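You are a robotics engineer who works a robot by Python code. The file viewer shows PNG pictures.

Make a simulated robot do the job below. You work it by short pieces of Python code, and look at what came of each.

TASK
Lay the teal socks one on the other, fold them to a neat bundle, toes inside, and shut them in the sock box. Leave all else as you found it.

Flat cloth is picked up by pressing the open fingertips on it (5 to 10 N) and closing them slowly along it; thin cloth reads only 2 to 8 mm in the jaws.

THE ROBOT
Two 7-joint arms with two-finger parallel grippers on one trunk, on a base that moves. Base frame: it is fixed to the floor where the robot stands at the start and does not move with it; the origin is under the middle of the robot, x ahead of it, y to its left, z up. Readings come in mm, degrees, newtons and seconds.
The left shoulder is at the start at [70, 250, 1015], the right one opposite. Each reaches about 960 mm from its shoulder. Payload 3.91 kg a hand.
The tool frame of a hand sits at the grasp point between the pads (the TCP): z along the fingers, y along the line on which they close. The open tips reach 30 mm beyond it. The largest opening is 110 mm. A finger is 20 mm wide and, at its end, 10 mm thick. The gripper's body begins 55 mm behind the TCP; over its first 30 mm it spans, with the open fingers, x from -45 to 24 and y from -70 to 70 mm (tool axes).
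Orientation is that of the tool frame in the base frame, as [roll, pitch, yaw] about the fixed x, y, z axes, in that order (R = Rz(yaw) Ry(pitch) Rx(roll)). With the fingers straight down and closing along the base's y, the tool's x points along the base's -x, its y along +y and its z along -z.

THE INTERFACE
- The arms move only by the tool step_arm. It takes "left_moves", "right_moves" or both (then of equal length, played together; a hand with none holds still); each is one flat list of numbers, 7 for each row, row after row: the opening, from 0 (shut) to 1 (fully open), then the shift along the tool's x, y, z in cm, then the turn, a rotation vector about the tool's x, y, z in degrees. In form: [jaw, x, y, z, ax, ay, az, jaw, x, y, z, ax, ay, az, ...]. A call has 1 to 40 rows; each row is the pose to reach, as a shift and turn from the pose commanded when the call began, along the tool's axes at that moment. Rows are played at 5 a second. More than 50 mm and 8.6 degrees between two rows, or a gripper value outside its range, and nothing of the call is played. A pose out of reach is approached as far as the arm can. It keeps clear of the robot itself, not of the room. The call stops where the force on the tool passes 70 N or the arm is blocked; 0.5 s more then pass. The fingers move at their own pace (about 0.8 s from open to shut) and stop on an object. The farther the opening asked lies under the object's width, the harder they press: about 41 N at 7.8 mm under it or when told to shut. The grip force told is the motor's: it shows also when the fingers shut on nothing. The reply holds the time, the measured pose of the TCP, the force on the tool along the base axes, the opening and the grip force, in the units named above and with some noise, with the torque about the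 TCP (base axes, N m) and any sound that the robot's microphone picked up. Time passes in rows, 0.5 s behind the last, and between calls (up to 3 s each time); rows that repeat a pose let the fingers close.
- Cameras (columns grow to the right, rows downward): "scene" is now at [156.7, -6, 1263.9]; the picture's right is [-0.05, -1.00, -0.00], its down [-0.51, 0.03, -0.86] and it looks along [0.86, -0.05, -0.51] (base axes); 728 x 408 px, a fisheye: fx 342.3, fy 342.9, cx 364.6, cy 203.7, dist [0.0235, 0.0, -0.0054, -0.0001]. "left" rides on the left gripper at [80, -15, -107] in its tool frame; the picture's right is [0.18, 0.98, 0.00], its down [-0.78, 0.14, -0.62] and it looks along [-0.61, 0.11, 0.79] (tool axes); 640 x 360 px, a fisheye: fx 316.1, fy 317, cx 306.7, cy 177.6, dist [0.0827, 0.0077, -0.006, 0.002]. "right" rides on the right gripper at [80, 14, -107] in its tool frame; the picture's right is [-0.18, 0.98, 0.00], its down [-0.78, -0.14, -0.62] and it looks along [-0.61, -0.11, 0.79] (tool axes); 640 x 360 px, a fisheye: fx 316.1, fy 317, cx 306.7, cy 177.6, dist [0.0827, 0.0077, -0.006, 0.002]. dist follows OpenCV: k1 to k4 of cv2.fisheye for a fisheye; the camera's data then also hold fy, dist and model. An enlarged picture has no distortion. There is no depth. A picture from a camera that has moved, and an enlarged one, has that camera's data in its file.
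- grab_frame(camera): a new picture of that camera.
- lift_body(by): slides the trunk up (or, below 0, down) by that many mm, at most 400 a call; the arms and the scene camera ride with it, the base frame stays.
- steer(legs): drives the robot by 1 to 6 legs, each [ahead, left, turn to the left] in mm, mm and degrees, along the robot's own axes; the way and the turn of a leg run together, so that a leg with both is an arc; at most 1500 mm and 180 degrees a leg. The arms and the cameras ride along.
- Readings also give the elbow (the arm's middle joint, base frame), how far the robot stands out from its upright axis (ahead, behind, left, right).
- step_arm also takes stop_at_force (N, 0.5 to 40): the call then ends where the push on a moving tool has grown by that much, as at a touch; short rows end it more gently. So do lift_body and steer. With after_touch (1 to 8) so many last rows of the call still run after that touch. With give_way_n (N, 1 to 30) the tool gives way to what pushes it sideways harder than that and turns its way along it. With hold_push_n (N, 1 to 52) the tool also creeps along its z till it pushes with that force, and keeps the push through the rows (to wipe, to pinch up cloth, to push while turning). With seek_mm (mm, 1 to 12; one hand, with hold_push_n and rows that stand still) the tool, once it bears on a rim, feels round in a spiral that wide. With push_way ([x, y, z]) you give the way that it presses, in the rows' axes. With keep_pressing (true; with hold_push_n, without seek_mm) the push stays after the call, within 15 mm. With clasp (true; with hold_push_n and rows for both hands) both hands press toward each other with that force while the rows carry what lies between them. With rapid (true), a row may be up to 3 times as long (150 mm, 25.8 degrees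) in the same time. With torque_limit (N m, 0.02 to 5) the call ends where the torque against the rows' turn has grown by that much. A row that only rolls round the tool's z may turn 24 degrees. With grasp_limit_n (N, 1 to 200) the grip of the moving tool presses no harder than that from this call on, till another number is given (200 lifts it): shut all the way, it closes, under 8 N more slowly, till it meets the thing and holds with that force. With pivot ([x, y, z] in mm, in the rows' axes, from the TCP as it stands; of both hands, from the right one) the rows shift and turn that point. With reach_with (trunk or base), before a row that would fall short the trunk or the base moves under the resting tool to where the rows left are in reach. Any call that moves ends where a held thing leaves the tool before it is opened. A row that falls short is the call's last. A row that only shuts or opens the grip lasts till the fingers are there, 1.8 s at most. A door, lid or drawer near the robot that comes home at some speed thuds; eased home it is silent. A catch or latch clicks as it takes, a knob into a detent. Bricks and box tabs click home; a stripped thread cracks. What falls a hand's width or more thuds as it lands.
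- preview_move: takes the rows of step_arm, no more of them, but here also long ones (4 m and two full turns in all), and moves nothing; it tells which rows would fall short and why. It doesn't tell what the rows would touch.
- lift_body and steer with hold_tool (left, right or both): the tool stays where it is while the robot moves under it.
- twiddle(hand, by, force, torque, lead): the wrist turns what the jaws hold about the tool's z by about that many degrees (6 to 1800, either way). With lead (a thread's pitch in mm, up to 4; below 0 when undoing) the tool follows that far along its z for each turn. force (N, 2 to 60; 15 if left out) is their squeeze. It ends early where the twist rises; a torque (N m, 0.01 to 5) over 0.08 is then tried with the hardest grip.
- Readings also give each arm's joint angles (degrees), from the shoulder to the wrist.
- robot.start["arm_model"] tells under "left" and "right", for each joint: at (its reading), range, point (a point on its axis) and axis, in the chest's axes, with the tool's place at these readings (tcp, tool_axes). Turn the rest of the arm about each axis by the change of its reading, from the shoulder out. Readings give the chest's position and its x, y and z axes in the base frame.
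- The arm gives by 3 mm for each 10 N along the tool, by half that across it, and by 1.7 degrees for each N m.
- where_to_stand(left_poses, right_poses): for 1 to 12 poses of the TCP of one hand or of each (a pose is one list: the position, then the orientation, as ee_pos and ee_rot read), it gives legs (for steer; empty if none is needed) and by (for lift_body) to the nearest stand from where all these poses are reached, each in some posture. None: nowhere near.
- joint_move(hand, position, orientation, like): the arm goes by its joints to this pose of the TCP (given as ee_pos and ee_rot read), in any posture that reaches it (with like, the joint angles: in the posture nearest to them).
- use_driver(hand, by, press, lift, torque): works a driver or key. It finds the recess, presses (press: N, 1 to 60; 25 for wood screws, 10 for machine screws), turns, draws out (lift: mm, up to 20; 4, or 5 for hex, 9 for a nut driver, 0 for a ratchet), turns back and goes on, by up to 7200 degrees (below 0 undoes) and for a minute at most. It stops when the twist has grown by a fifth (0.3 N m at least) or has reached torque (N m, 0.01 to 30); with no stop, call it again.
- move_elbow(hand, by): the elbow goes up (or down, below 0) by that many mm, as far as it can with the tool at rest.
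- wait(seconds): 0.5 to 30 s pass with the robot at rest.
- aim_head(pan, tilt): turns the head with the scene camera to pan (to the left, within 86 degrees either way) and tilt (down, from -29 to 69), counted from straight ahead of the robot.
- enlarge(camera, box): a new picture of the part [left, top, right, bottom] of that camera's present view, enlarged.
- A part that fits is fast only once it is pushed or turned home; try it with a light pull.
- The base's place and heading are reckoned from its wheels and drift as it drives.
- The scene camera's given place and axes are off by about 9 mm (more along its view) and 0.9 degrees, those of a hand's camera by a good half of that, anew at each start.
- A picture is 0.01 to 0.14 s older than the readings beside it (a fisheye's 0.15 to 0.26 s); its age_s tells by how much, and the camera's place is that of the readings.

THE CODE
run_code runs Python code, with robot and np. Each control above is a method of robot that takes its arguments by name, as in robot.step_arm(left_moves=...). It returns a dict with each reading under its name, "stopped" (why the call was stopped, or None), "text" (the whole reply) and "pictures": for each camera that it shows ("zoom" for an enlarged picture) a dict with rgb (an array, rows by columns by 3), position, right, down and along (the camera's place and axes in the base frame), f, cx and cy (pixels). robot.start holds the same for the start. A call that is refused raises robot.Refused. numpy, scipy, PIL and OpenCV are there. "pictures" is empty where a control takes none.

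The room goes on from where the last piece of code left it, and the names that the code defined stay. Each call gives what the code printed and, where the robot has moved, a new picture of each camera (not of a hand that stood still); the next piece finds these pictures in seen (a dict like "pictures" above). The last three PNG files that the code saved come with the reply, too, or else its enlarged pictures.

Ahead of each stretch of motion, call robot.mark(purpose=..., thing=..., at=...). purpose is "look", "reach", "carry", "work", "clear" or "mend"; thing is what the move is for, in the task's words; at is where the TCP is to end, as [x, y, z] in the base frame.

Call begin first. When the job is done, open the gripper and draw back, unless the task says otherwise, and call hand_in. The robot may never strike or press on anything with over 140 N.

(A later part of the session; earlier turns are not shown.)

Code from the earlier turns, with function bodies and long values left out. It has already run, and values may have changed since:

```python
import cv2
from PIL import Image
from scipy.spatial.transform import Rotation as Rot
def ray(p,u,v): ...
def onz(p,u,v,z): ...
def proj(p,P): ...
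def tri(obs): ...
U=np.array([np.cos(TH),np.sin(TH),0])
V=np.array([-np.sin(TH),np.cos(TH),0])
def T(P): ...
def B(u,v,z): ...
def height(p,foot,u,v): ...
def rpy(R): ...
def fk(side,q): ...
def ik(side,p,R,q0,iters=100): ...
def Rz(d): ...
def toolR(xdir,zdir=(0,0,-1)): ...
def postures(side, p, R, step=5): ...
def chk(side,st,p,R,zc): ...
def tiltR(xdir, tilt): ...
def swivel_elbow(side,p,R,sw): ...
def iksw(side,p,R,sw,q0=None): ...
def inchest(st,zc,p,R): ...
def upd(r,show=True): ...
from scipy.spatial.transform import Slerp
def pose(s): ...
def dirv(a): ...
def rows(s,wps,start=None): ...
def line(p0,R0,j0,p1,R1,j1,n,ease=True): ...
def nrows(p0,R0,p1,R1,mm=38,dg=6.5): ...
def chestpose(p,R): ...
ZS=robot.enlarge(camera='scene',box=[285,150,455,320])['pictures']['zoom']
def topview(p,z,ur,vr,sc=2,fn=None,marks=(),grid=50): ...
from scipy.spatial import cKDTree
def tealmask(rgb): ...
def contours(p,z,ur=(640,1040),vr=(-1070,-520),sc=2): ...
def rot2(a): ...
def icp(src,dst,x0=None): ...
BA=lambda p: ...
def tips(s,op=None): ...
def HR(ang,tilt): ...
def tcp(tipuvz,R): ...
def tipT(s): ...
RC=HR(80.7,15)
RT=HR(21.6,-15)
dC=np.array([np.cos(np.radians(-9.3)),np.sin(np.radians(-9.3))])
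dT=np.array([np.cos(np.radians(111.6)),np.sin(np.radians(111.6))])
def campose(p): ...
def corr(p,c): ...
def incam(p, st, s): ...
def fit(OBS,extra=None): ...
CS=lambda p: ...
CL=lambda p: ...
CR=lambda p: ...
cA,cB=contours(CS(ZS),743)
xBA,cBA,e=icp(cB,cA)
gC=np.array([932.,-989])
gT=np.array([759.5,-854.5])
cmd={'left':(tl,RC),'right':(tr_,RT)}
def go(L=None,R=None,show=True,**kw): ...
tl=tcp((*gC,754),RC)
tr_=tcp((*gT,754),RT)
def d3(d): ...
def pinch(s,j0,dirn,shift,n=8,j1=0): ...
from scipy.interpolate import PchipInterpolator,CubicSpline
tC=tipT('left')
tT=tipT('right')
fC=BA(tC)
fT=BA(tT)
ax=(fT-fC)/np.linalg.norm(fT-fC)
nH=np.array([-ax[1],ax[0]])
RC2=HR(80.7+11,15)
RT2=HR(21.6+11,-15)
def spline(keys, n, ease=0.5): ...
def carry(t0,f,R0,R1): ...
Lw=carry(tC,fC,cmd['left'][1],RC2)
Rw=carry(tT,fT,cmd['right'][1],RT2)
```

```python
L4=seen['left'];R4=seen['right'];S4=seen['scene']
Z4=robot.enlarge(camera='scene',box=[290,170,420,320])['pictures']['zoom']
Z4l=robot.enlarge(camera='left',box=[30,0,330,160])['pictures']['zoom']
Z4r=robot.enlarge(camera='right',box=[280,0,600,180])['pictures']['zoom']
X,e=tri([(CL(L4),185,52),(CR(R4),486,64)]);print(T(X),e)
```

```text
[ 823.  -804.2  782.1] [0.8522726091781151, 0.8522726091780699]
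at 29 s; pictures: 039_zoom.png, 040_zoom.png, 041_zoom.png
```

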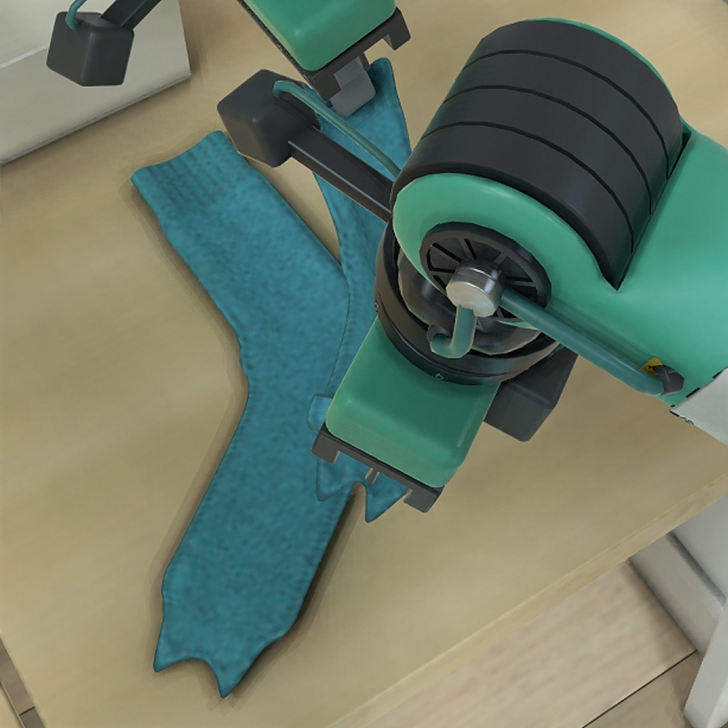

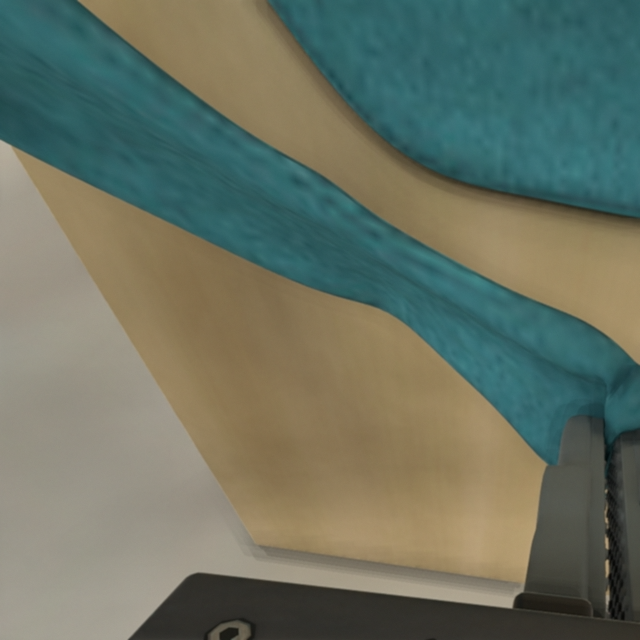

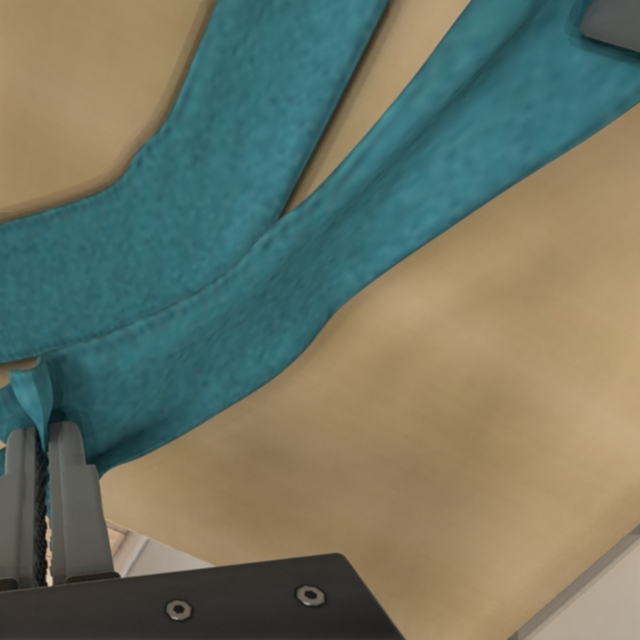

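```python
def lay(f,R):
    return spline([((*(f+62*nH),845),R,0),((*(f+30*nH),810),R,0),((*(f+12*nH),790),R,0),((*(f+3*nH),772),R,0),((*f,751),R,0)],10)
Lw=lay(fC,RC2);Rw=lay(fT,RT2)
robot.mark(purpose='carry',thing='teal sock onto the other',at=Lw[-1][0].tolist())
r=go(Lw,Rw)
```

```text
t 31.3 stopped: None
  left T [ 931.4 -733.7  777.5] rot [-179.7, 15.0, 128.4] F [0.9, -0.5, 0.3] open 2.7 g 40.7 elbT [ 949.1 -326.7 1064.3] q [56.4, 43.9, -82.9, 93.4, 62.3, -60.4, 9.0]
  right T [ 760.7 -659.5  777.2] rot [180.0, -14.8, 69.5] F [0.0, -0.5, 0.6] open 2.7 g 40.6 elbT [ 396.9 -860.6  912.2] q [36.6, 3.7, -72.8, 93.9, -143.2, 85.7, -1.7]
   left joints allow a turn about the tool's z of: [190.0, -200.0]
   right joints allow a turn about the tool's z of: [190.0, -210.0]
   robot x, y, heading: [562.7, -151.4, -8.5]
   stands out: [643.0, 290.0, 592.0, 319.0]
  tip left [ 931.5 -741.5  748.5] dev [ 0.4  1.4 -2.5]
  tip right [ 767.2 -655.3  748.2] dev [ 0.2 -0.1 -2.8]
at 31 s; pictures: scene, right, left
```

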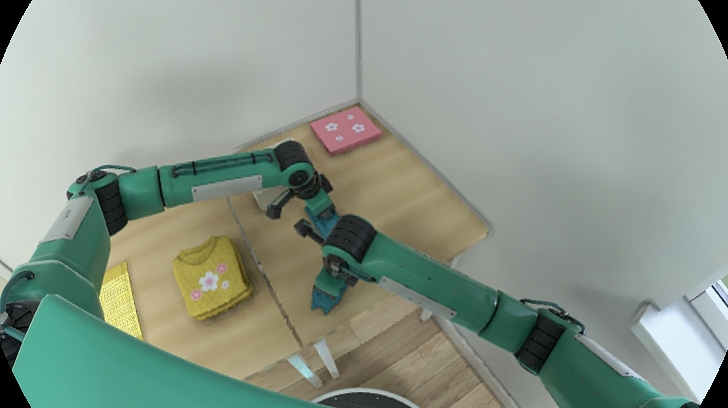

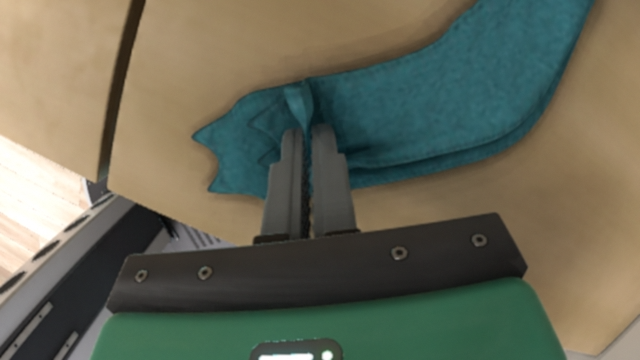

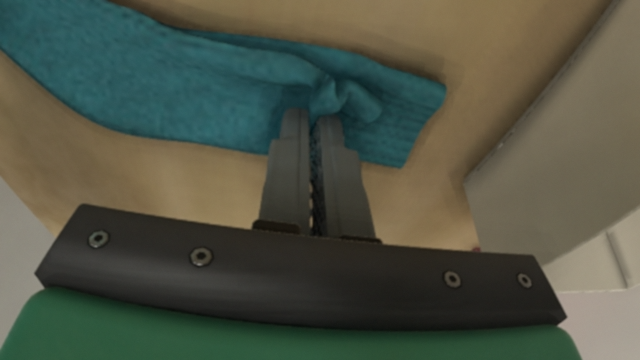

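```python
dC2=rot2(11)@dC;dT2=rot2(11)@dT
def release(s,d,shift,j1,n=5):
    p,R=cmd[s];return [(p+d3(d)*shift*i/n,R,j1*i/n) for i in range(1,n+1)]
Lw=release('left',dC2,21,.44);Rw=release('right',dT2,21,.44)
Lw+=[(Lw[-1][0]+[0,0,8],RC2,.46)];Rw+=[(Rw[-1][0]+[0,0,8],RT2,.46)]
Lw+=line(*Lw[-1],tcp((975,-760,850),RC2),RC2,.5,4);Rw+=line(*Rw[-1],tcp((745,-628,815),RT2),RT2,.5,4)
robot.mark(purpose='clear',thing='teal socks',at=Rw[-1][0].tolist())
r=go(Lw,Rw)
```

```text
t 34.0 stopped: None
  left T [ 976.  -750.6  876.9] rot [-179.5, 14.6, 128.8] F [0.3, 0.9, -0.1] open 55.0 g 0.1 elbT [ 969.7 -332.2 1109. ] q [65.2, 45.5, -79.3, 93.1, 71.5, -69.1, 4.5]
  right T [ 737.6 -631.8  840. ] rot [-179.9, -14.5, 69.4] F [0.0, -0.7, -0.8] open 55.1 g 0.1 elbT [ 404.6 -857.4  917.2] q [37.4, 2.5, -71.8, 103.5, -142.6, 95.1, 4.1]
   left joints allow a turn about the tool's z of: [180.0, -170.0]
   right joints allow a turn about the tool's z of: [190.0, -210.0]
   robot x, y, heading: [562.7, -151.4, -8.5]
   stands out: [686.0, 290.0, 602.0, 320.0]
  tip left [ 976.  -758.2  847.9] dev [ 1.3  1.6 -2.1]
  tip right [ 743.9 -627.7  811. ] dev [-0.9  0.4 -4. ]
at 34 s; pictures: scene, right, left
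```

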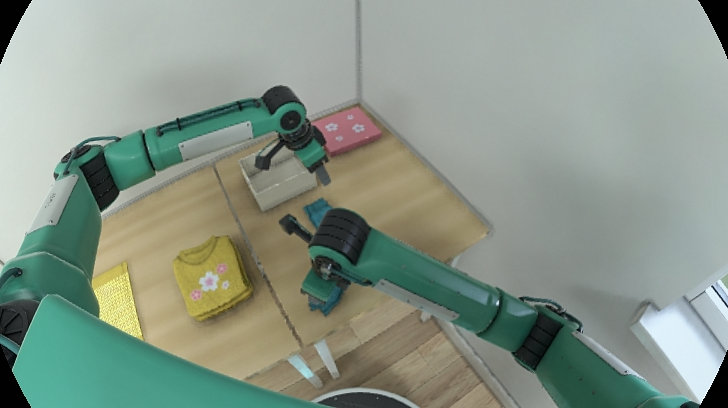

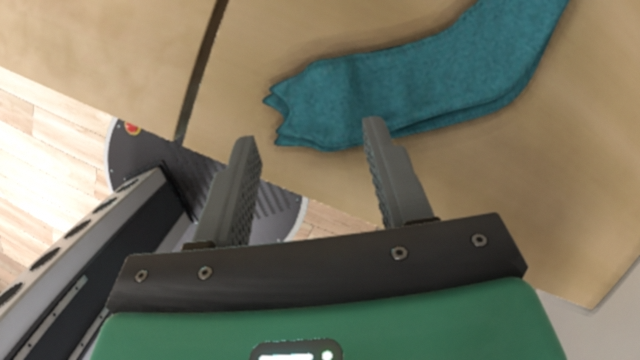

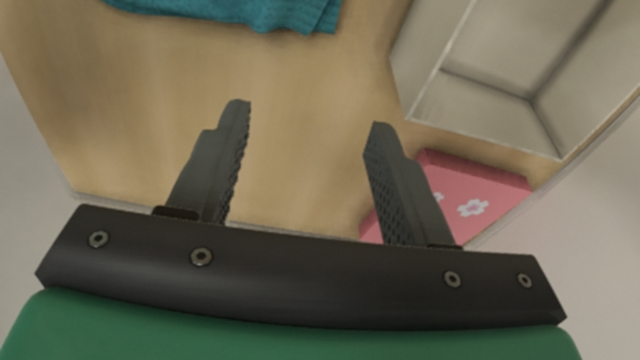

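```python
L5=seen['left'];R5=seen['right'];S5=seen['scene']
Z5r=robot.enlarge(camera='right',box=[250,0,580,170])['pictures']['zoom']
Z5s=robot.enlarge(camera='scene',box=[290,175,360,245])['pictures']['zoom']
Image.fromarray(Z5r['rgb']).save('a.png');Image.fromarray(Z5s['rgb']).save('b.png')
_=topview(CR(Z5r),746,(680,920),(-820,-560),3,'c.png',cA[::25])
```

```text
at 34 s; pictures: a.png, b.png, c.png
```

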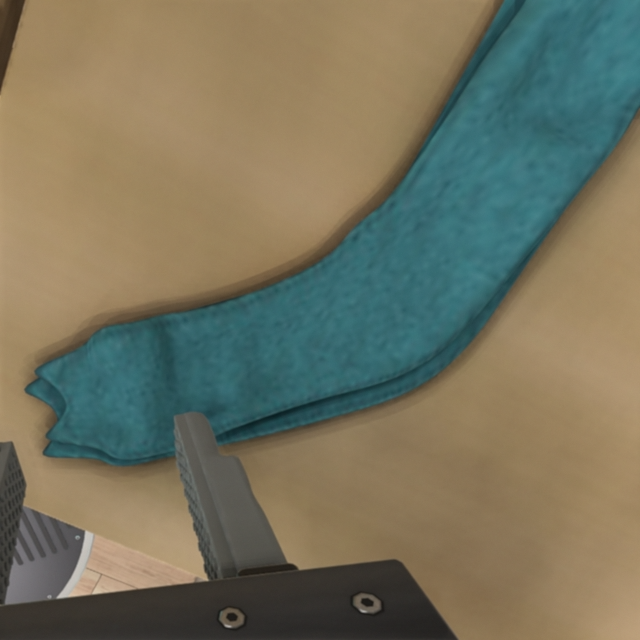

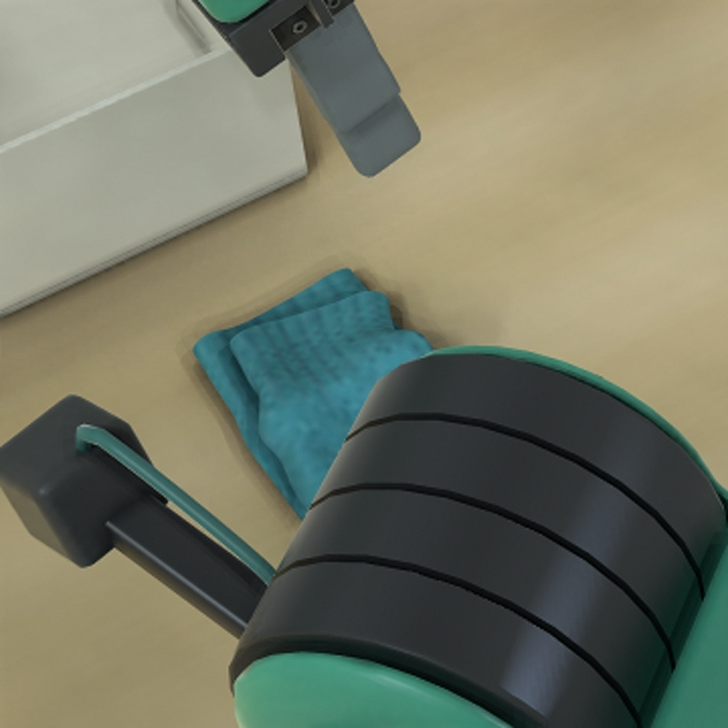

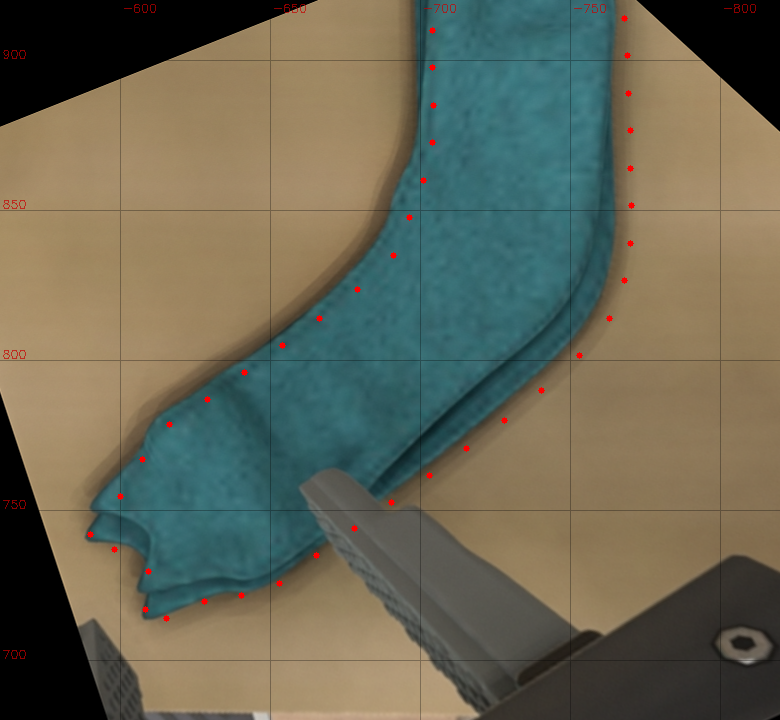

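```python
from matplotlib.path import Path as MP
gg=np.stack(np.meshgrid(np.arange(700,1000,3.),np.arange(-790,-570,3.)),-1).reshape(-1,2)
PT=gg[MP(cA).contains_points(gg)]
notch=np.array([731,-609.]);dF=np.array([-0.539,0.842]);ank=np.array([827,-733.])
toe=(PT-notch)@dF>-20
def refl(P,c,n,m=None):
    s=(P-c)@n;mm=s>0 if m is None else m;Q=P.copy();Q[mm]-=2*s[mm,None]*n;return Q,mm
def d2(a):return np.array([np.cos(np.radians(a)),np.sin(np.radians(a))])
out=[]
for L1 in(90,100,110,120,130):
  for a1 in range(120,156,5):
    Q,m1=refl(PT,notch-L1*dF,d2(a1))
    for L2_ in(90,100,110):
      for a2 in range(-30,6,5):
        c2=np.array([988-L2_,-735.]);n2=d2(a2)
        if ((Q[m1]-c2)@n2).max()>-5:continue
        Q2,m2=refl(Q,c2,n2)
        cov=(cKDTree(Q2[m2]).query(Q2[toe])[0]<3).mean()
        (cx,cy),(w,h),an=cv2.minAreaRect(Q2.astype(np.float32))
        if cov>0.95:out.append((w*h,L1,a1,L2_,a2,max(w,h),min(w,h),an))
out.sort()
for o in out[:14]:print(np.array(o))
def draw(L1,a1,L2_,a2):
    im=np.full((640,520,3),255,np.uint8);Q,m1=refl(PT,notch-L1*dF,d2(a1));Q2,m2=refl(Q,np.array([988-L2_,-735.]),d2(a2))
    for P,c,r in((PT,(220,220,220),2),(Q2[~m1&~m2],(0,150,150),3),(Q2[m1],(0,0,255),2),(Q2[toe],(255,0,0),3),(Q2[m2],(0,0,0),1)):
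        for p in P:cv2.circle(im,(int((-560-p[1])*2),int((1000-p[0])*2)),r,c,-1)
    return im
Image.fromarray(np.hstack([draw(*out[0][1:5]),draw(100,135,105,-15),draw(110,135,100,-15)])).save('a.png')
```

```text
Traceback (most recent call last):
  File "code29", line 2, in <module>
    from matplotlib.path import Path as MP
ModuleNotFoundError: No module named 'matplotlib'
at 34 s; pictures: none, as the robot has not moved
```

```python
gg=np.stack(np.meshgrid(np.arange(700,1000,3.),np.arange(-790,-570,3.)),-1).reshape(-1,2)
cc=cA.astype(np.float32).reshape(-1,1,2)
PT=np.array([p for p in gg if cv2.pointPolygonTest(cc,(float(p[0]),float(p[1])),False)>0])+[1,3]
notch=np.array([731,-609.]);dF=np.array([-0.539,0.842]);ank=np.array([827,-733.])
toe=(PT-notch)@dF>-20
def refl(P,c,n,m=None):
    s=(P-c)@n;mm=s>0 if m is None else m;Q=P.copy();Q[mm]-=2*s[mm,None]*n;return Q,mm
def d2(a):return np.array([np.cos(np.radians(a)),np.sin(np.radians(a))])
out=[]
for L1 in(90,100,110,120,130):
  for a1 in range(120,156,5):
    Q,m1=refl(PT,notch-L1*dF,d2(a1))
    for L2_ in(90,100,110):
      for a2 in range(-30,6,5):
        c2=np.array([988-L2_,-735.]);n2=d2(a2)
        if ((Q[m1]-c2)@n2).max()>5:continue
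        Q2,m2=refl(Q,c2,n2)
        cov=(cKDTree(Q2[m2]).query(Q2[toe])[0]<3).mean()
        (cx,cy),(w,h),an=cv2.minAreaRect(Q2.astype(np.float32))
        if cov>0.9:out.append((w*h,L1,a1,L2_,a2,max(w,h),min(w,h),an))
out.sort()
for o in out[:14]:print(np.array(o))
def draw(L1,a1,L2_,a2):
    im=np.full((640,520,3),255,np.uint8);Q,m1=refl(PT,notch-L1*dF,d2(a1));Q2,m2=refl(Q,np.array([988-L2_,-735.]),d2(a2))
    for P,c,r in((PT,(220,220,220),2),(Q2[~m1&~m2],(0,150,150),3),(Q2[m1],(0,0,255),2),(Q2[toe],(255,0,0),3),(Q2[m2],(0,0,0),1)):
        for p in P:cv2.circle(im,(int((-560-p[1])*2),int((1000-p[0])*2)),r,c,-1)
    return im
Image.fromarray(np.hstack([draw(*out[0][1:5]),draw(100,135,105,-15),draw(100,140,105,-10)])).save('a.png')
```

```text
[10471.1    90.    135.    110.    -15.    123.6    84.7    59. ]
[10547.5   100.    135.    100.    -10.    124.8    84.5    63.4]
[10566.4    90.    135.    110.    -10.    126.2    83.8    57.9]
[10660.8   100.    140.    100.    -15.    119.7    89.1    60. ]
[10691.6   100.    135.    100.     -5.    127.4    83.9    62.5]
[10742.1   100.    140.    100.    -10.    122.2    87.9    65.3]
[11111.5    90.    135.    110.    -20.    121.7    91.3    50. ]
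[11111.5    90.    140.    110.    -20.    121.7    91.3    50. ]
[11117.2    90.    140.    110.    -15.    121.5    91.5    57.2]
[11312.8   100.    140.    100.    -20.    115.8    97.7    50. ]
[11407.2    90.    140.    110.    -10.    123.4    92.4    63.4]
[11408.5    90.    130.    110.     -5.    128.2    89.     66.6]
[11583.5    90.    135.    100.    -10.    133.9    86.5    61. ]
[11604.7    90.    130.    100.     -5.    137.2    84.6    61.7]
at 34 s; pictures: a.png
```

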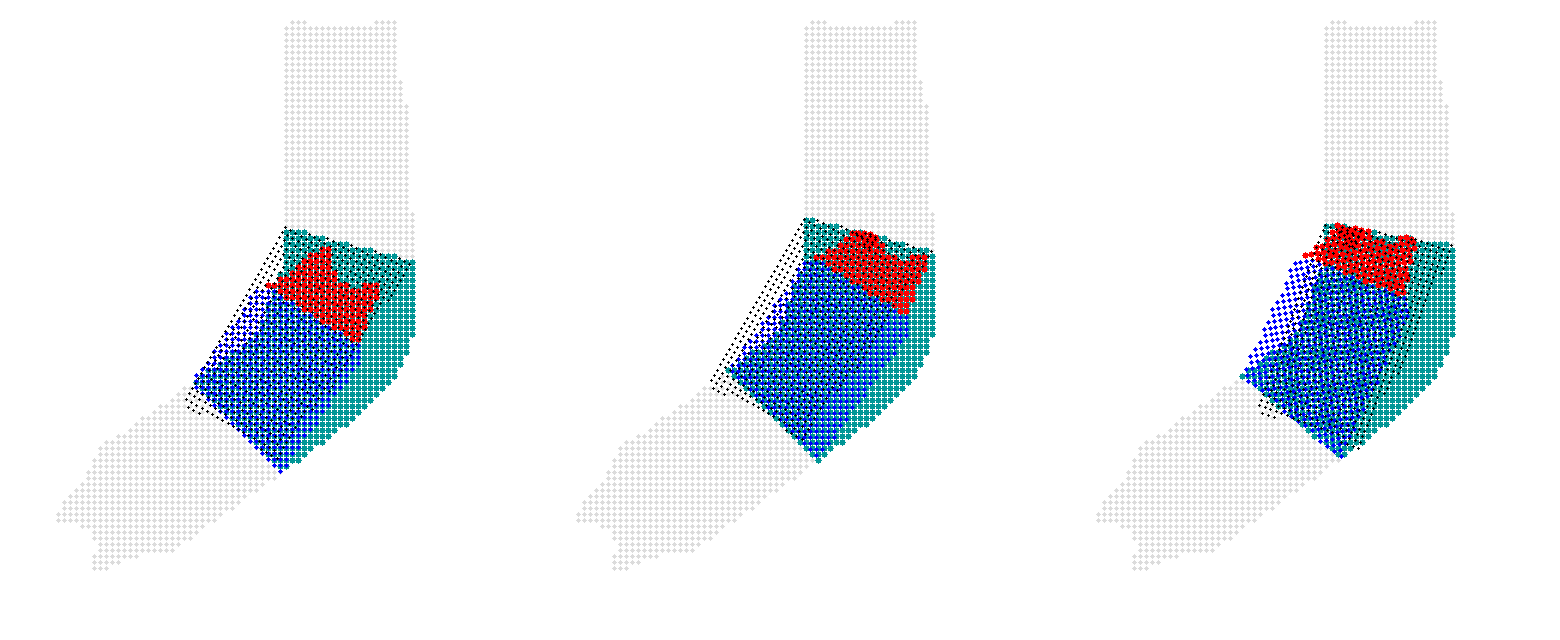

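```python
def FR(ang,lean=0,tilt=0): return toolR(dirv(ang+36.9))@Rot.from_euler('x',lean,degrees=True).as_matrix()@Rot.from_euler('y',-tilt,degrees=True).as_matrix()
def ctip(s): p,R=cmd[s];return T(p+30*R[:,2])
g1=np.array([743.6,-620.5]);Rg=FR(32.6,-4,0);J1=42/110
Rw=spline([(ctip('right'),cmd['right'][1],.5),((*g1,775),Rg,J1),((*g1,753),Rg,J1)],7)
Lw=spline([(ctip('left'),cmd['left'][1],.5),((990,-610,875),FR(88,0,8),.45)],7)
# check the fold's end pose for reach as well
Gend=np.array([783.3,-690.7])+62*d2(-28.6)
test=Rw+line(*Rw[-1],tcp((783,-690,800),FR(47,20)),FR(47,20),0,1)+line(*Rw[-1],tcp((*Gend,762),FR(61,45)),FR(61,45),0,1)
print(robot.preview_move(right_moves=rows('right',test,cmd['right']))['text'])
robot.mark(purpose='reach',thing='toes of the teal socks',at=Rw[-1][0].tolist())
r=go(Lw,Rw)
r=go(None,[Rw[-1]]*6,hold_push_n=7)
```

```text
right hand would fall short: row 9 (row 9: the arm would meet the other arm; short by 64.0 mm and 21.0 degrees; no clear posture reaches the last pose from here; it does with the base 71.0 mm ahead and 71.0 to the left and the trunk moved by -150.0; with reach_with the robot looks for a place from which the rows are in reach)
t 35.9 stopped: None
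  left T [ 991.  -605.5  903. ] rot [-179.6, 7.8, 125.0] F [-0.1, -0.5, 0.5] open 50.2 g 0.0 elbT [ 961.3 -211.7 1151.6] q [65.1, 63.8, -79.3, 107.1, 76.8, -74.1, -3.4]
  right T [ 741.3 -618.   777.8] rot [176.2, 0.5, 69.4] F [0.4, 0.0, 0.1] open 42.0 g 0.1 elbT [ 464.6 -860.9  962. ] q [47.4, -3.1, -88.5, 90.6, -136.4, 94.8, 13.4]
   left joints allow a turn about the tool's z of: [170.0, -180.0]
   right joints allow a turn about the tool's z of: [180.0, -200.0]
   robot x, y, heading: [562.7, -151.4, -8.5]
   stands out: [600.0, 290.0, 679.0, 310.0]
  tip left [ 990.6 -609.5  873.3] dev [ 0.8  0.3 -1.7]
  tip right [ 742.2 -619.8  747.9] dev [-1.1  0.7 -5.1]
t 37.3 stopped: None
  left T [ 990.8 -605.5  902.9] rot [-179.6, 7.8, 125.0] F [0.2, 0.0, -0.4] open 50.2 g 0.0 elbT [ 961.5 -210.6 1151. ] q [65.1, 63.7, -79.3, 107.0, 76.8, -74.1, -3.4]
  right T [ 742.6 -619.1  772.9] rot [176.3, 0.3, 69.4] F [0.0, -1.1, 7.8] open 42.0 g 0.1 elbT [ 464.3 -860.8  960.8] q [47.2, -3.1, -88.8, 89.8, -136.6, 93.9, 13.1]
   right joints allow a turn about the tool's z of: [180.0, -200.0]
   robot x, y, heading: [562.7, -151.4, -8.5]
   stands out: [600.0, 290.0, 679.0, 310.0]
  tip right [ 743.5 -620.8  743. ] dev [  0.1  -0.3 -10. ]
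at 37 s; pictures: scene, right, left
```

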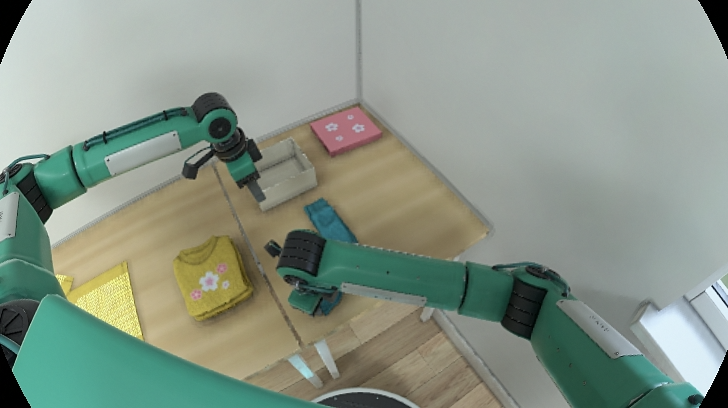

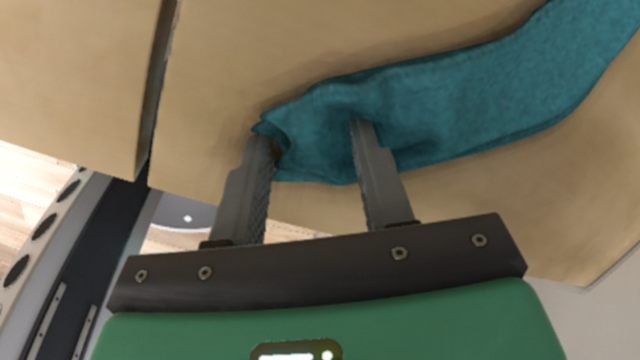

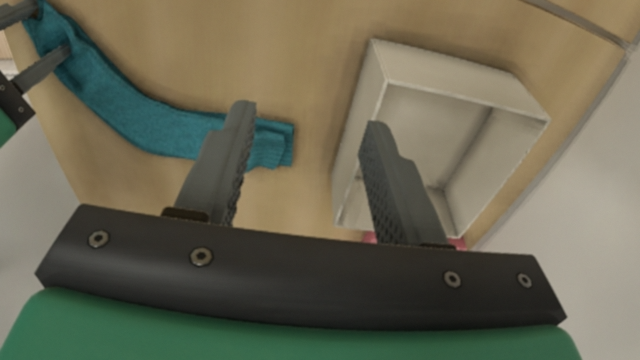

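```python
L6=seen['left'];ZL6=robot.enlarge(camera='left',box=[320,20,570,260])['pictures']['zoom']
robot.mark(purpose='reach',thing='toes of the teal socks',at=(cmd['right'][0]-17*d3(dF)).tolist())
r=go(None,pinch('right',J1,-dF,17),hold_push_n=7)
zz=robot.enlarge(camera='right',box=[220,40,420,220]);zz=robot.enlarge(camera='left',box=[0,0,140,120])
```

```text
t 39.7 stopped: None
  left T [ 990.8 -605.5  903.2] rot [-179.6, 7.8, 125.0] F [-0.2, -0.6, 0.4] open 50.2 g 0.1 elbT [ 961.5 -210.6 1151. ] q [65.1, 63.7, -79.3, 107.0, 76.8, -74.2, -3.4]
  right T [ 750.3 -632.6  773.5] rot [176.4, 0.2, 69.5] F [-0.9, -0.8, 7.7] open 6.3 g 5.0 elbT [ 469.1 -871.   964. ] q [48.1, -2.6, -88.1, 88.5, -135.7, 92.9, 11.3]
   right joints allow a turn about the tool's z of: [180.0, -200.0]
   robot x, y, heading: [562.7, -151.4, -8.5]
   stands out: [600.0, 290.0, 679.0, 310.0]
  tip right [ 751.2 -634.2  743.6] dev [-1.5  0.8  0.6]
at 40 s; pictures: scene, right, 052_zoom.png, 054_zoom.png, 055_zoom.png
```

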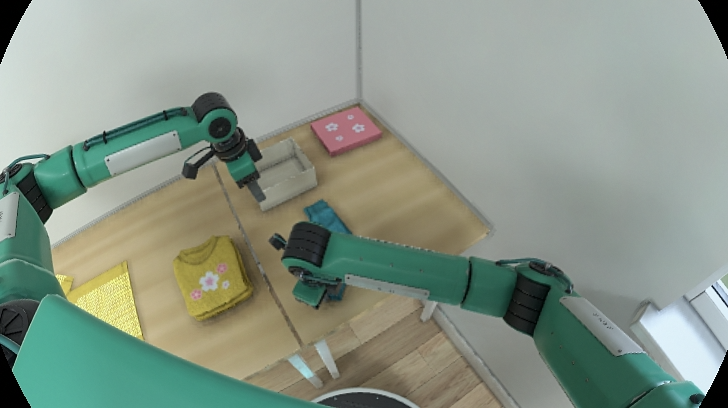

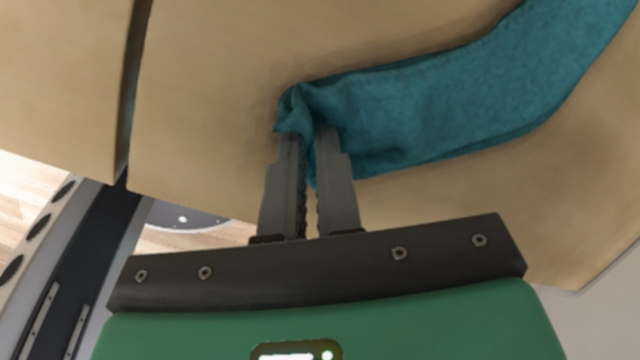

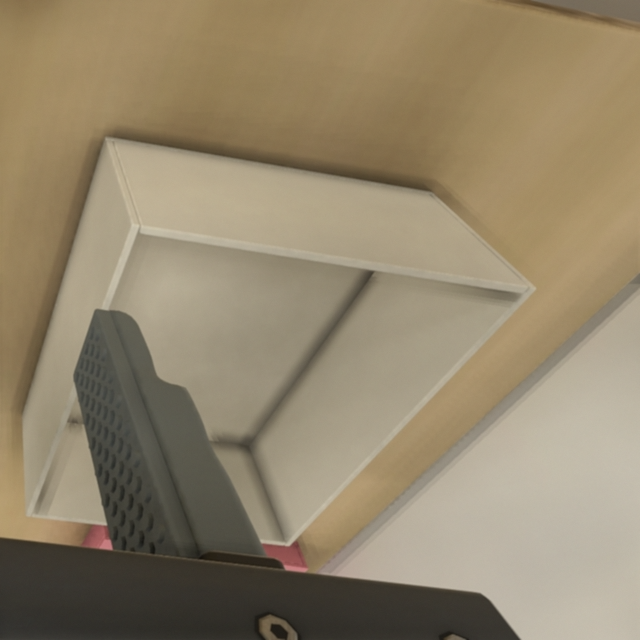

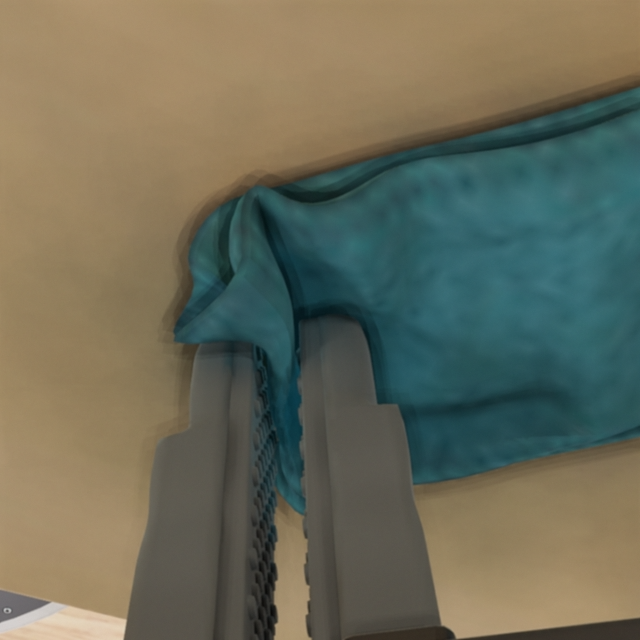

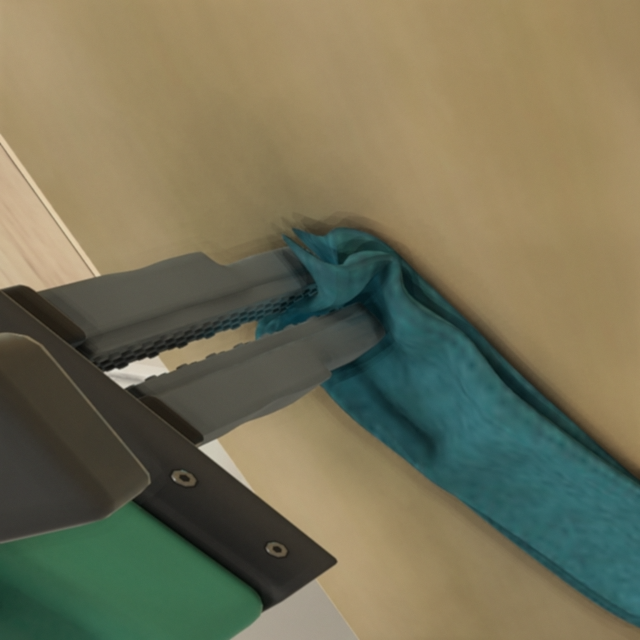

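```python
def arc(t0,end,zend,H,a0,a1,l0,l1,ths,tl0=0,tl1=0):
    o=[]
    for th in ths:
        s=(1-np.cos(np.radians(th)))/2;k=th/180
        xy=t0[:2]+(end-t0[:2])*s;z=t0[2]+(zend-t0[2])*s+H*np.sin(np.radians(th))
        R=FR(a0+(a1-a0)*k,l0+(l1-l0)*k,tl0+(tl1-tl0)*k);o.append((tcp((*xy,z),R),R,0))
    return o
t0=tipT('right');K1=np.array([783.3,-690.7]);Gend=K1+62*d2(-28.6)
A1=arc(t0,Gend,765,48,32.6,61,-4,45,[0,8,20,34,48,62,76,90,104,118,132,146,160,172,180])
print(robot.preview_move(right_moves=rows('right',A1,cmd['right']))['text'])
robot.mark(purpose='work',thing='fold the toes of the teal socks over',at=A1[-1][0].tolist())
r=go(None,A1[:8])
zz=robot.enlarge(camera='left',box=[0,0,220,180])
```

```text
right hand would fall short: row 13, 14, 15 (row 13: the arm is stretched; short by 16.0 mm and 5.0 degrees; the last pose is in reach with the trunk moved by -250.0 mm; with reach_with the robot looks for a place from which the rows are in reach)
t 42.3 stopped: None
  left T [ 991.1 -605.5  903.1] rot [-179.6, 7.8, 125.0] F [0.5, -0.2, -0.8] open 50.2 g 0.1 elbT [ 961.9 -214.6 1153.9] q [65.1, 63.8, -79.3, 107.1, 76.8, -74.2, -3.3]
  right T [ 805.3 -686.   827.6] rot [-159.8, 0.3, 83.6] F [0.2, -0.2, 0.2] open 4.3 g 41.3 elbT [ 505.1 -870.  1008.2] q [55.7, -6.6, -77.1, 68.4, -109.1, 98.8, -20.0]
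   right joints allow a turn about the tool's z of: [200.0, -150.0]
   robot x, y, heading: [562.7, -151.4, -8.5]
   stands out: [600.0, 290.0, 680.0, 313.0]
  tip right [ 797.7 -679.   799.4] dev [ 3.2 -1.5 -2.8]
at 42 s; pictures: scene, right, 059_zoom.png
```

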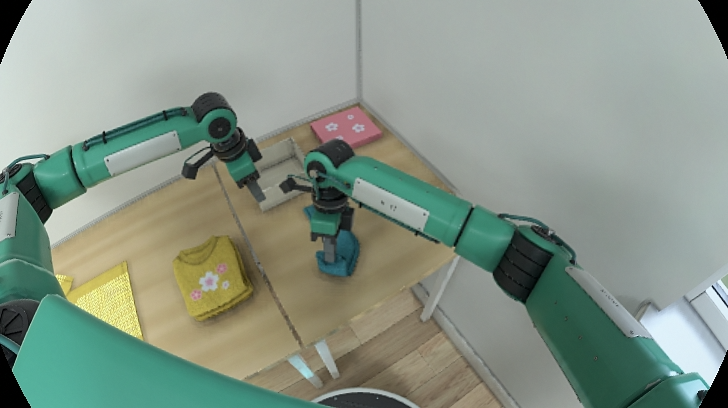

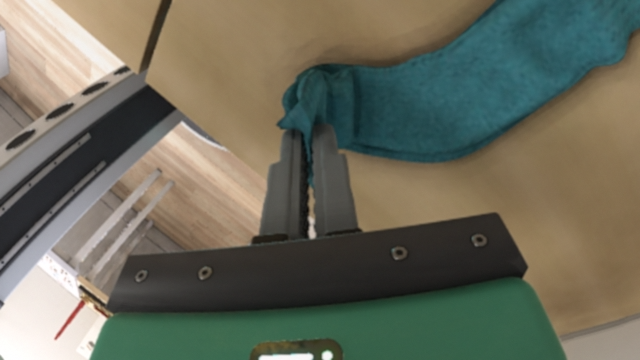

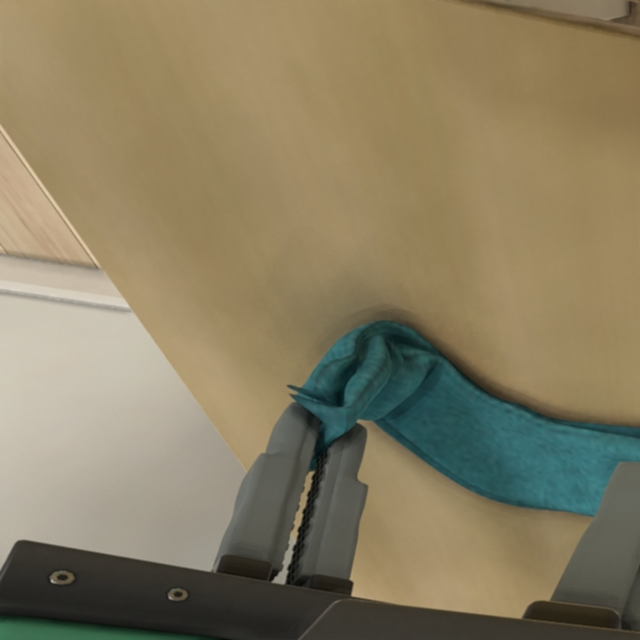

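```python
ths=[104,118,132,146,160,172,180]
A1b=[]
for th in ths:
    s=(1-np.cos(np.radians(th)))/2;k=(th-90)/90
    xy=t0[:2]+(Gend-t0[:2])*s;z=t0[2]+(765-t0[2])*s+48*np.sin(np.radians(th))
    R=FR(46.8+(61-46.8)*k,20.5+(34-20.5)*k,-11*k);A1b.append((tcp((*xy,z),R),R,0))
tx=robot.preview_move(right_moves=rows('right',A1b,cmd['right']))['text'];print(tx)
if tx.startswith('every'):
    robot.mark(purpose='work',thing='fold the toes of the teal socks over',at=A1b[-1][0].tolist())
    r=go(None,A1b)
    zz=robot.enlarge(camera='left',box=[20,10,260,190]);zz=robot.enlarge(camera='scene',box=[295,190,395,290])
```

```text
every row is in reach
t 44.8 stopped: None
  left T [ 990.8 -605.7  903.2] rot [-179.6, 7.8, 125.0] F [0.3, -0.7, -0.1] open 50.2 g 0.0 elbT [ 961.9 -214.6 1153.9] q [65.1, 63.8, -79.3, 107.2, 76.7, -74.2, -3.3]
  right T [ 851.2 -737.   788.8] rot [-145.7, -8.6, 91.6] F [0.4, -0.4, -0.4] open 4.3 g 40.8 elbT [ 563.3 -808.  1046.8] q [59.7, -19.3, -73.8, 27.1, -100.2, 99.5, -57.2]
   right joints allow a turn about the tool's z of: [230.0, -110.0]
   robot x, y, heading: [562.7, -151.4, -8.5]
   stands out: [720.0, 290.0, 680.0, 323.0]
  tip right [ 839.5 -724.2  764.3] dev [ 1.8 -3.6 -0.6]
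at 45 s; pictures: scene, right, 063_zoom.png, 064_zoom.png
```

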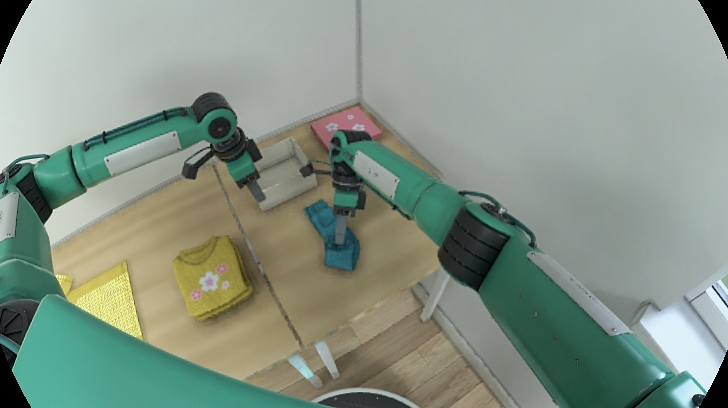

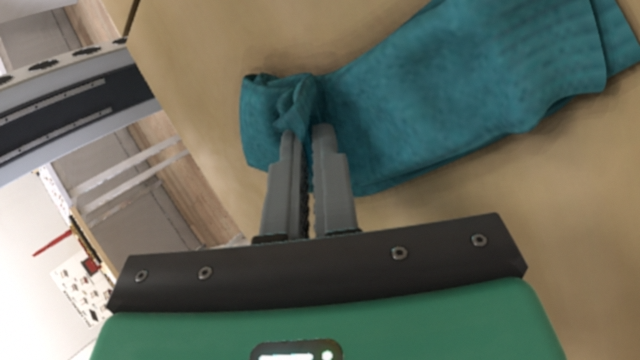

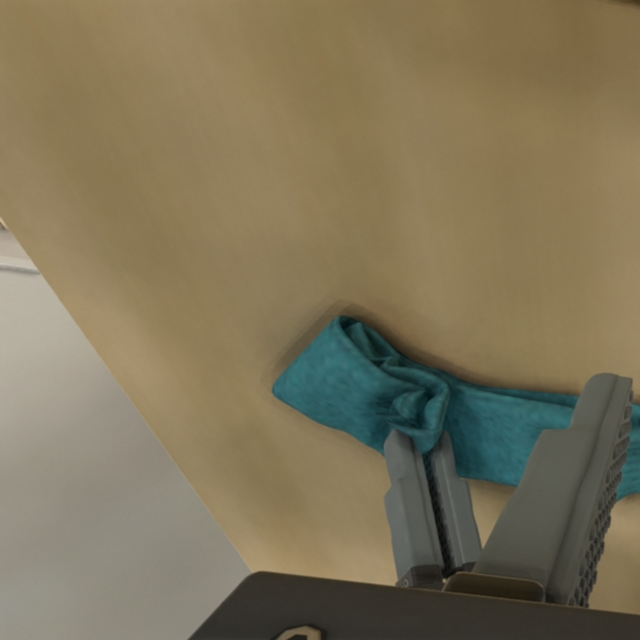

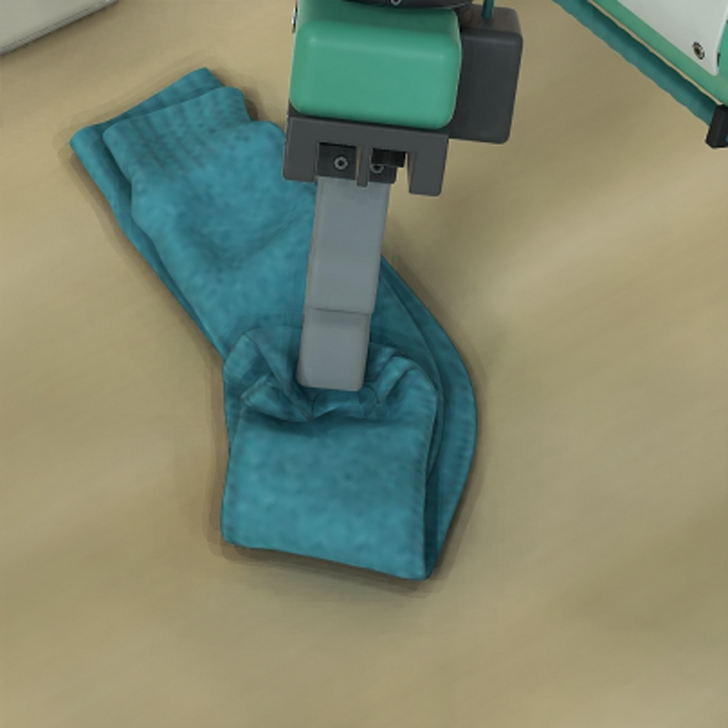

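```python
p,R=cmd['right']
p=p+np.array([0,0,-4])
Rw=[(p-R[:,1]*16*i/4,R,0.34*i/4) for i in range(1,5)]
tp=T(Rw[-1][0]+30*R[:,2])
Rpark=FR(45,0,-12)
Rw+=spline([(tp,R,.34),(tp+T(-R[:,2]*35),R,.36),((835,-800,845),FR(55,15,-12),.5),((775,-860,860),Rpark,.6)],9)
print(robot.preview_move(right_moves=rows('right',Rw,cmd['right']))['text'])
robot.mark(purpose='clear',thing='toes of the teal socks',at=Rw[-1][0].tolist())
r=go(None,Rw)
Z7=robot.enlarge(camera='scene',box=[290,185,390,285])['pictures']['zoom'];Z7l=robot.enlarge(camera='left',box=[60,40,320,200])['pictures']['zoom']
```

```text
every row is in reach
t 48.7 stopped: None
  left T [ 991.2 -605.3  903. ] rot [-179.6, 7.8, 125.0] F [-0.1, -0.6, -0.2] open 50.2 g 0.0 elbT [ 960.1 -212.3 1151.9] q [65.1, 63.9, -79.3, 107.1, 76.8, -74.1, -3.5]
  right T [ 771.1 -866.3  887.3] rot [179.6, -11.8, 81.9] F [0.1, 0.0, 0.1] open 66.1 g 0.1 elbT [ 386.2 -987.6 1030.5] q [57.4, 17.9, -68.7, 90.4, -116.5, 88.0, -26.2]
   right joints allow a turn about the tool's z of: [230.0, -150.0]
   robot x, y, heading: [562.7, -151.4, -8.5]
   stands out: [636.0, 290.0, 679.0, 433.0]
  tip right [ 775.6 -862.1  857.9] dev [ 0.5 -1.9 -2. ]
at 49 s; pictures: scene, right, 068_zoom.png, 069_zoom.png
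```

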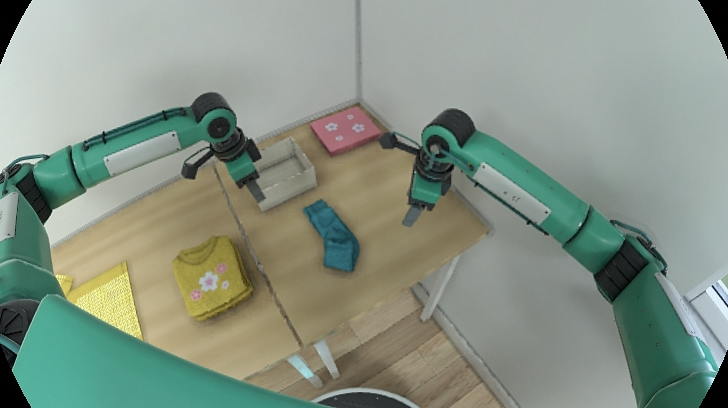

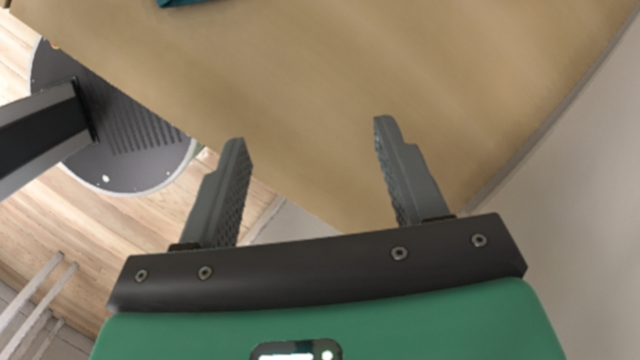

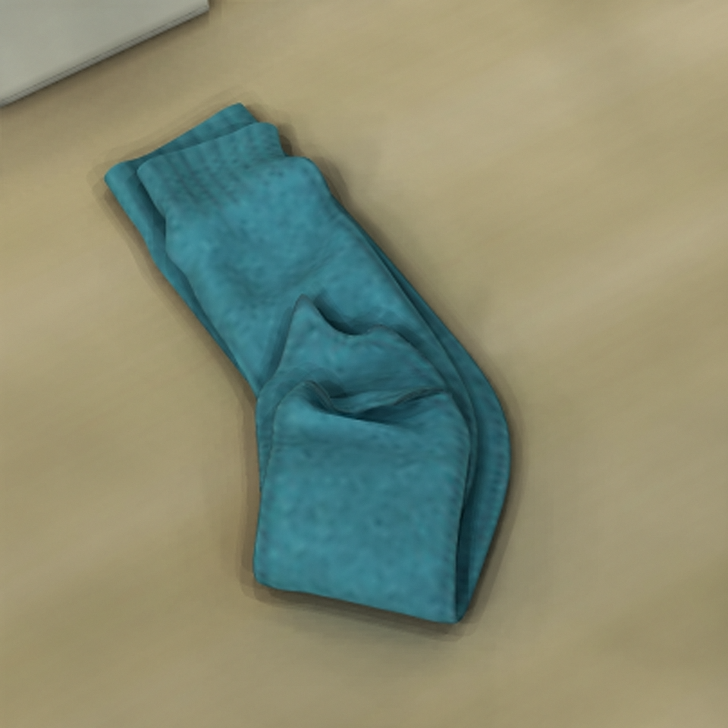

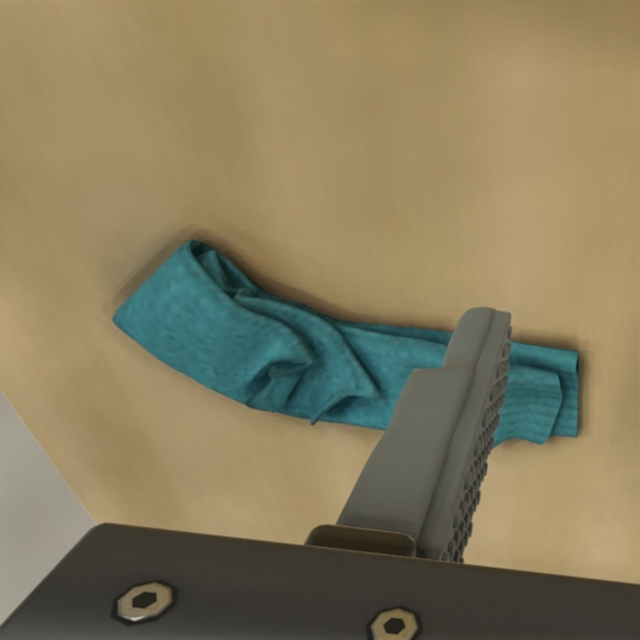

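```python
S7=seen['scene'];R7=seen['right']
_=topview(CS(Z7),749,(730,1010),(-810,-630),3,'a.png');_=topview(CL(Z7l),749,(730,1010),(-810,-630),3,'b.png')
Image.fromarray(np.hstack([np.array(Image.open('a.png')),np.array(Image.open('b.png'))])).save('a.png')
for n,a,b in[('toe tip top sock',(303,294),(388,396)),('crease L',(255,578),(192,240)),('crease R',(460,622),(114,318)),('hook L',(315,381),(314,362)),('hookR',(447,391),(246,404)),('cuff low L',(105,176),(578,352)),('cuff low R',(240,103),(578,436)),('cuff top L',(139,166),(558,373)),('cuff top R',(274,125),(545,443))]:
    X,e=tri([(CS(Z7),*a),(CL(Z7l),*b)]);print(n,T(X),np.round(e,1))
print([T(onz(CS(S7),*uv,0)) for uv in[(412,288),(450,335),(500,392)]])
zz=robot.enlarge(camera='scene',box=[400,200,700,408])['pictures']['zoom'];Image.fromarray(zz['rgb']).save('b.png')
```

```text
toe tip top sock [ 891.8 -730.   757.5] [1.8 1.8]
crease L [ 814.4 -666.9  745. ] [1.9 1.9]
crease R [ 765.3 -712.6  746.2] [2. 2.]
hook L [ 859.6 -715.6  757.2] [1.1 1.1]
hookR [ 826.  -744.4  765.2] [2.1 2.1]
cuff low L [ 981.7 -699.2  744.5] [1. 1.]
cuff low R [ 987.1 -756.8  741.4] [1.6 1.6]
cuff top L [ 973.7 -709.3  750.8] [0.3 0.3]
cuff top R [ 969.3 -761.5  744.8] [2. 2.]
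[array([  860.6, -1068. ,     0. ]), array([  585.2, -1068.5,     0. ]), array([  251.3, -1080.6,     0. ])]
at 49 s; pictures: a.png, b.png
```

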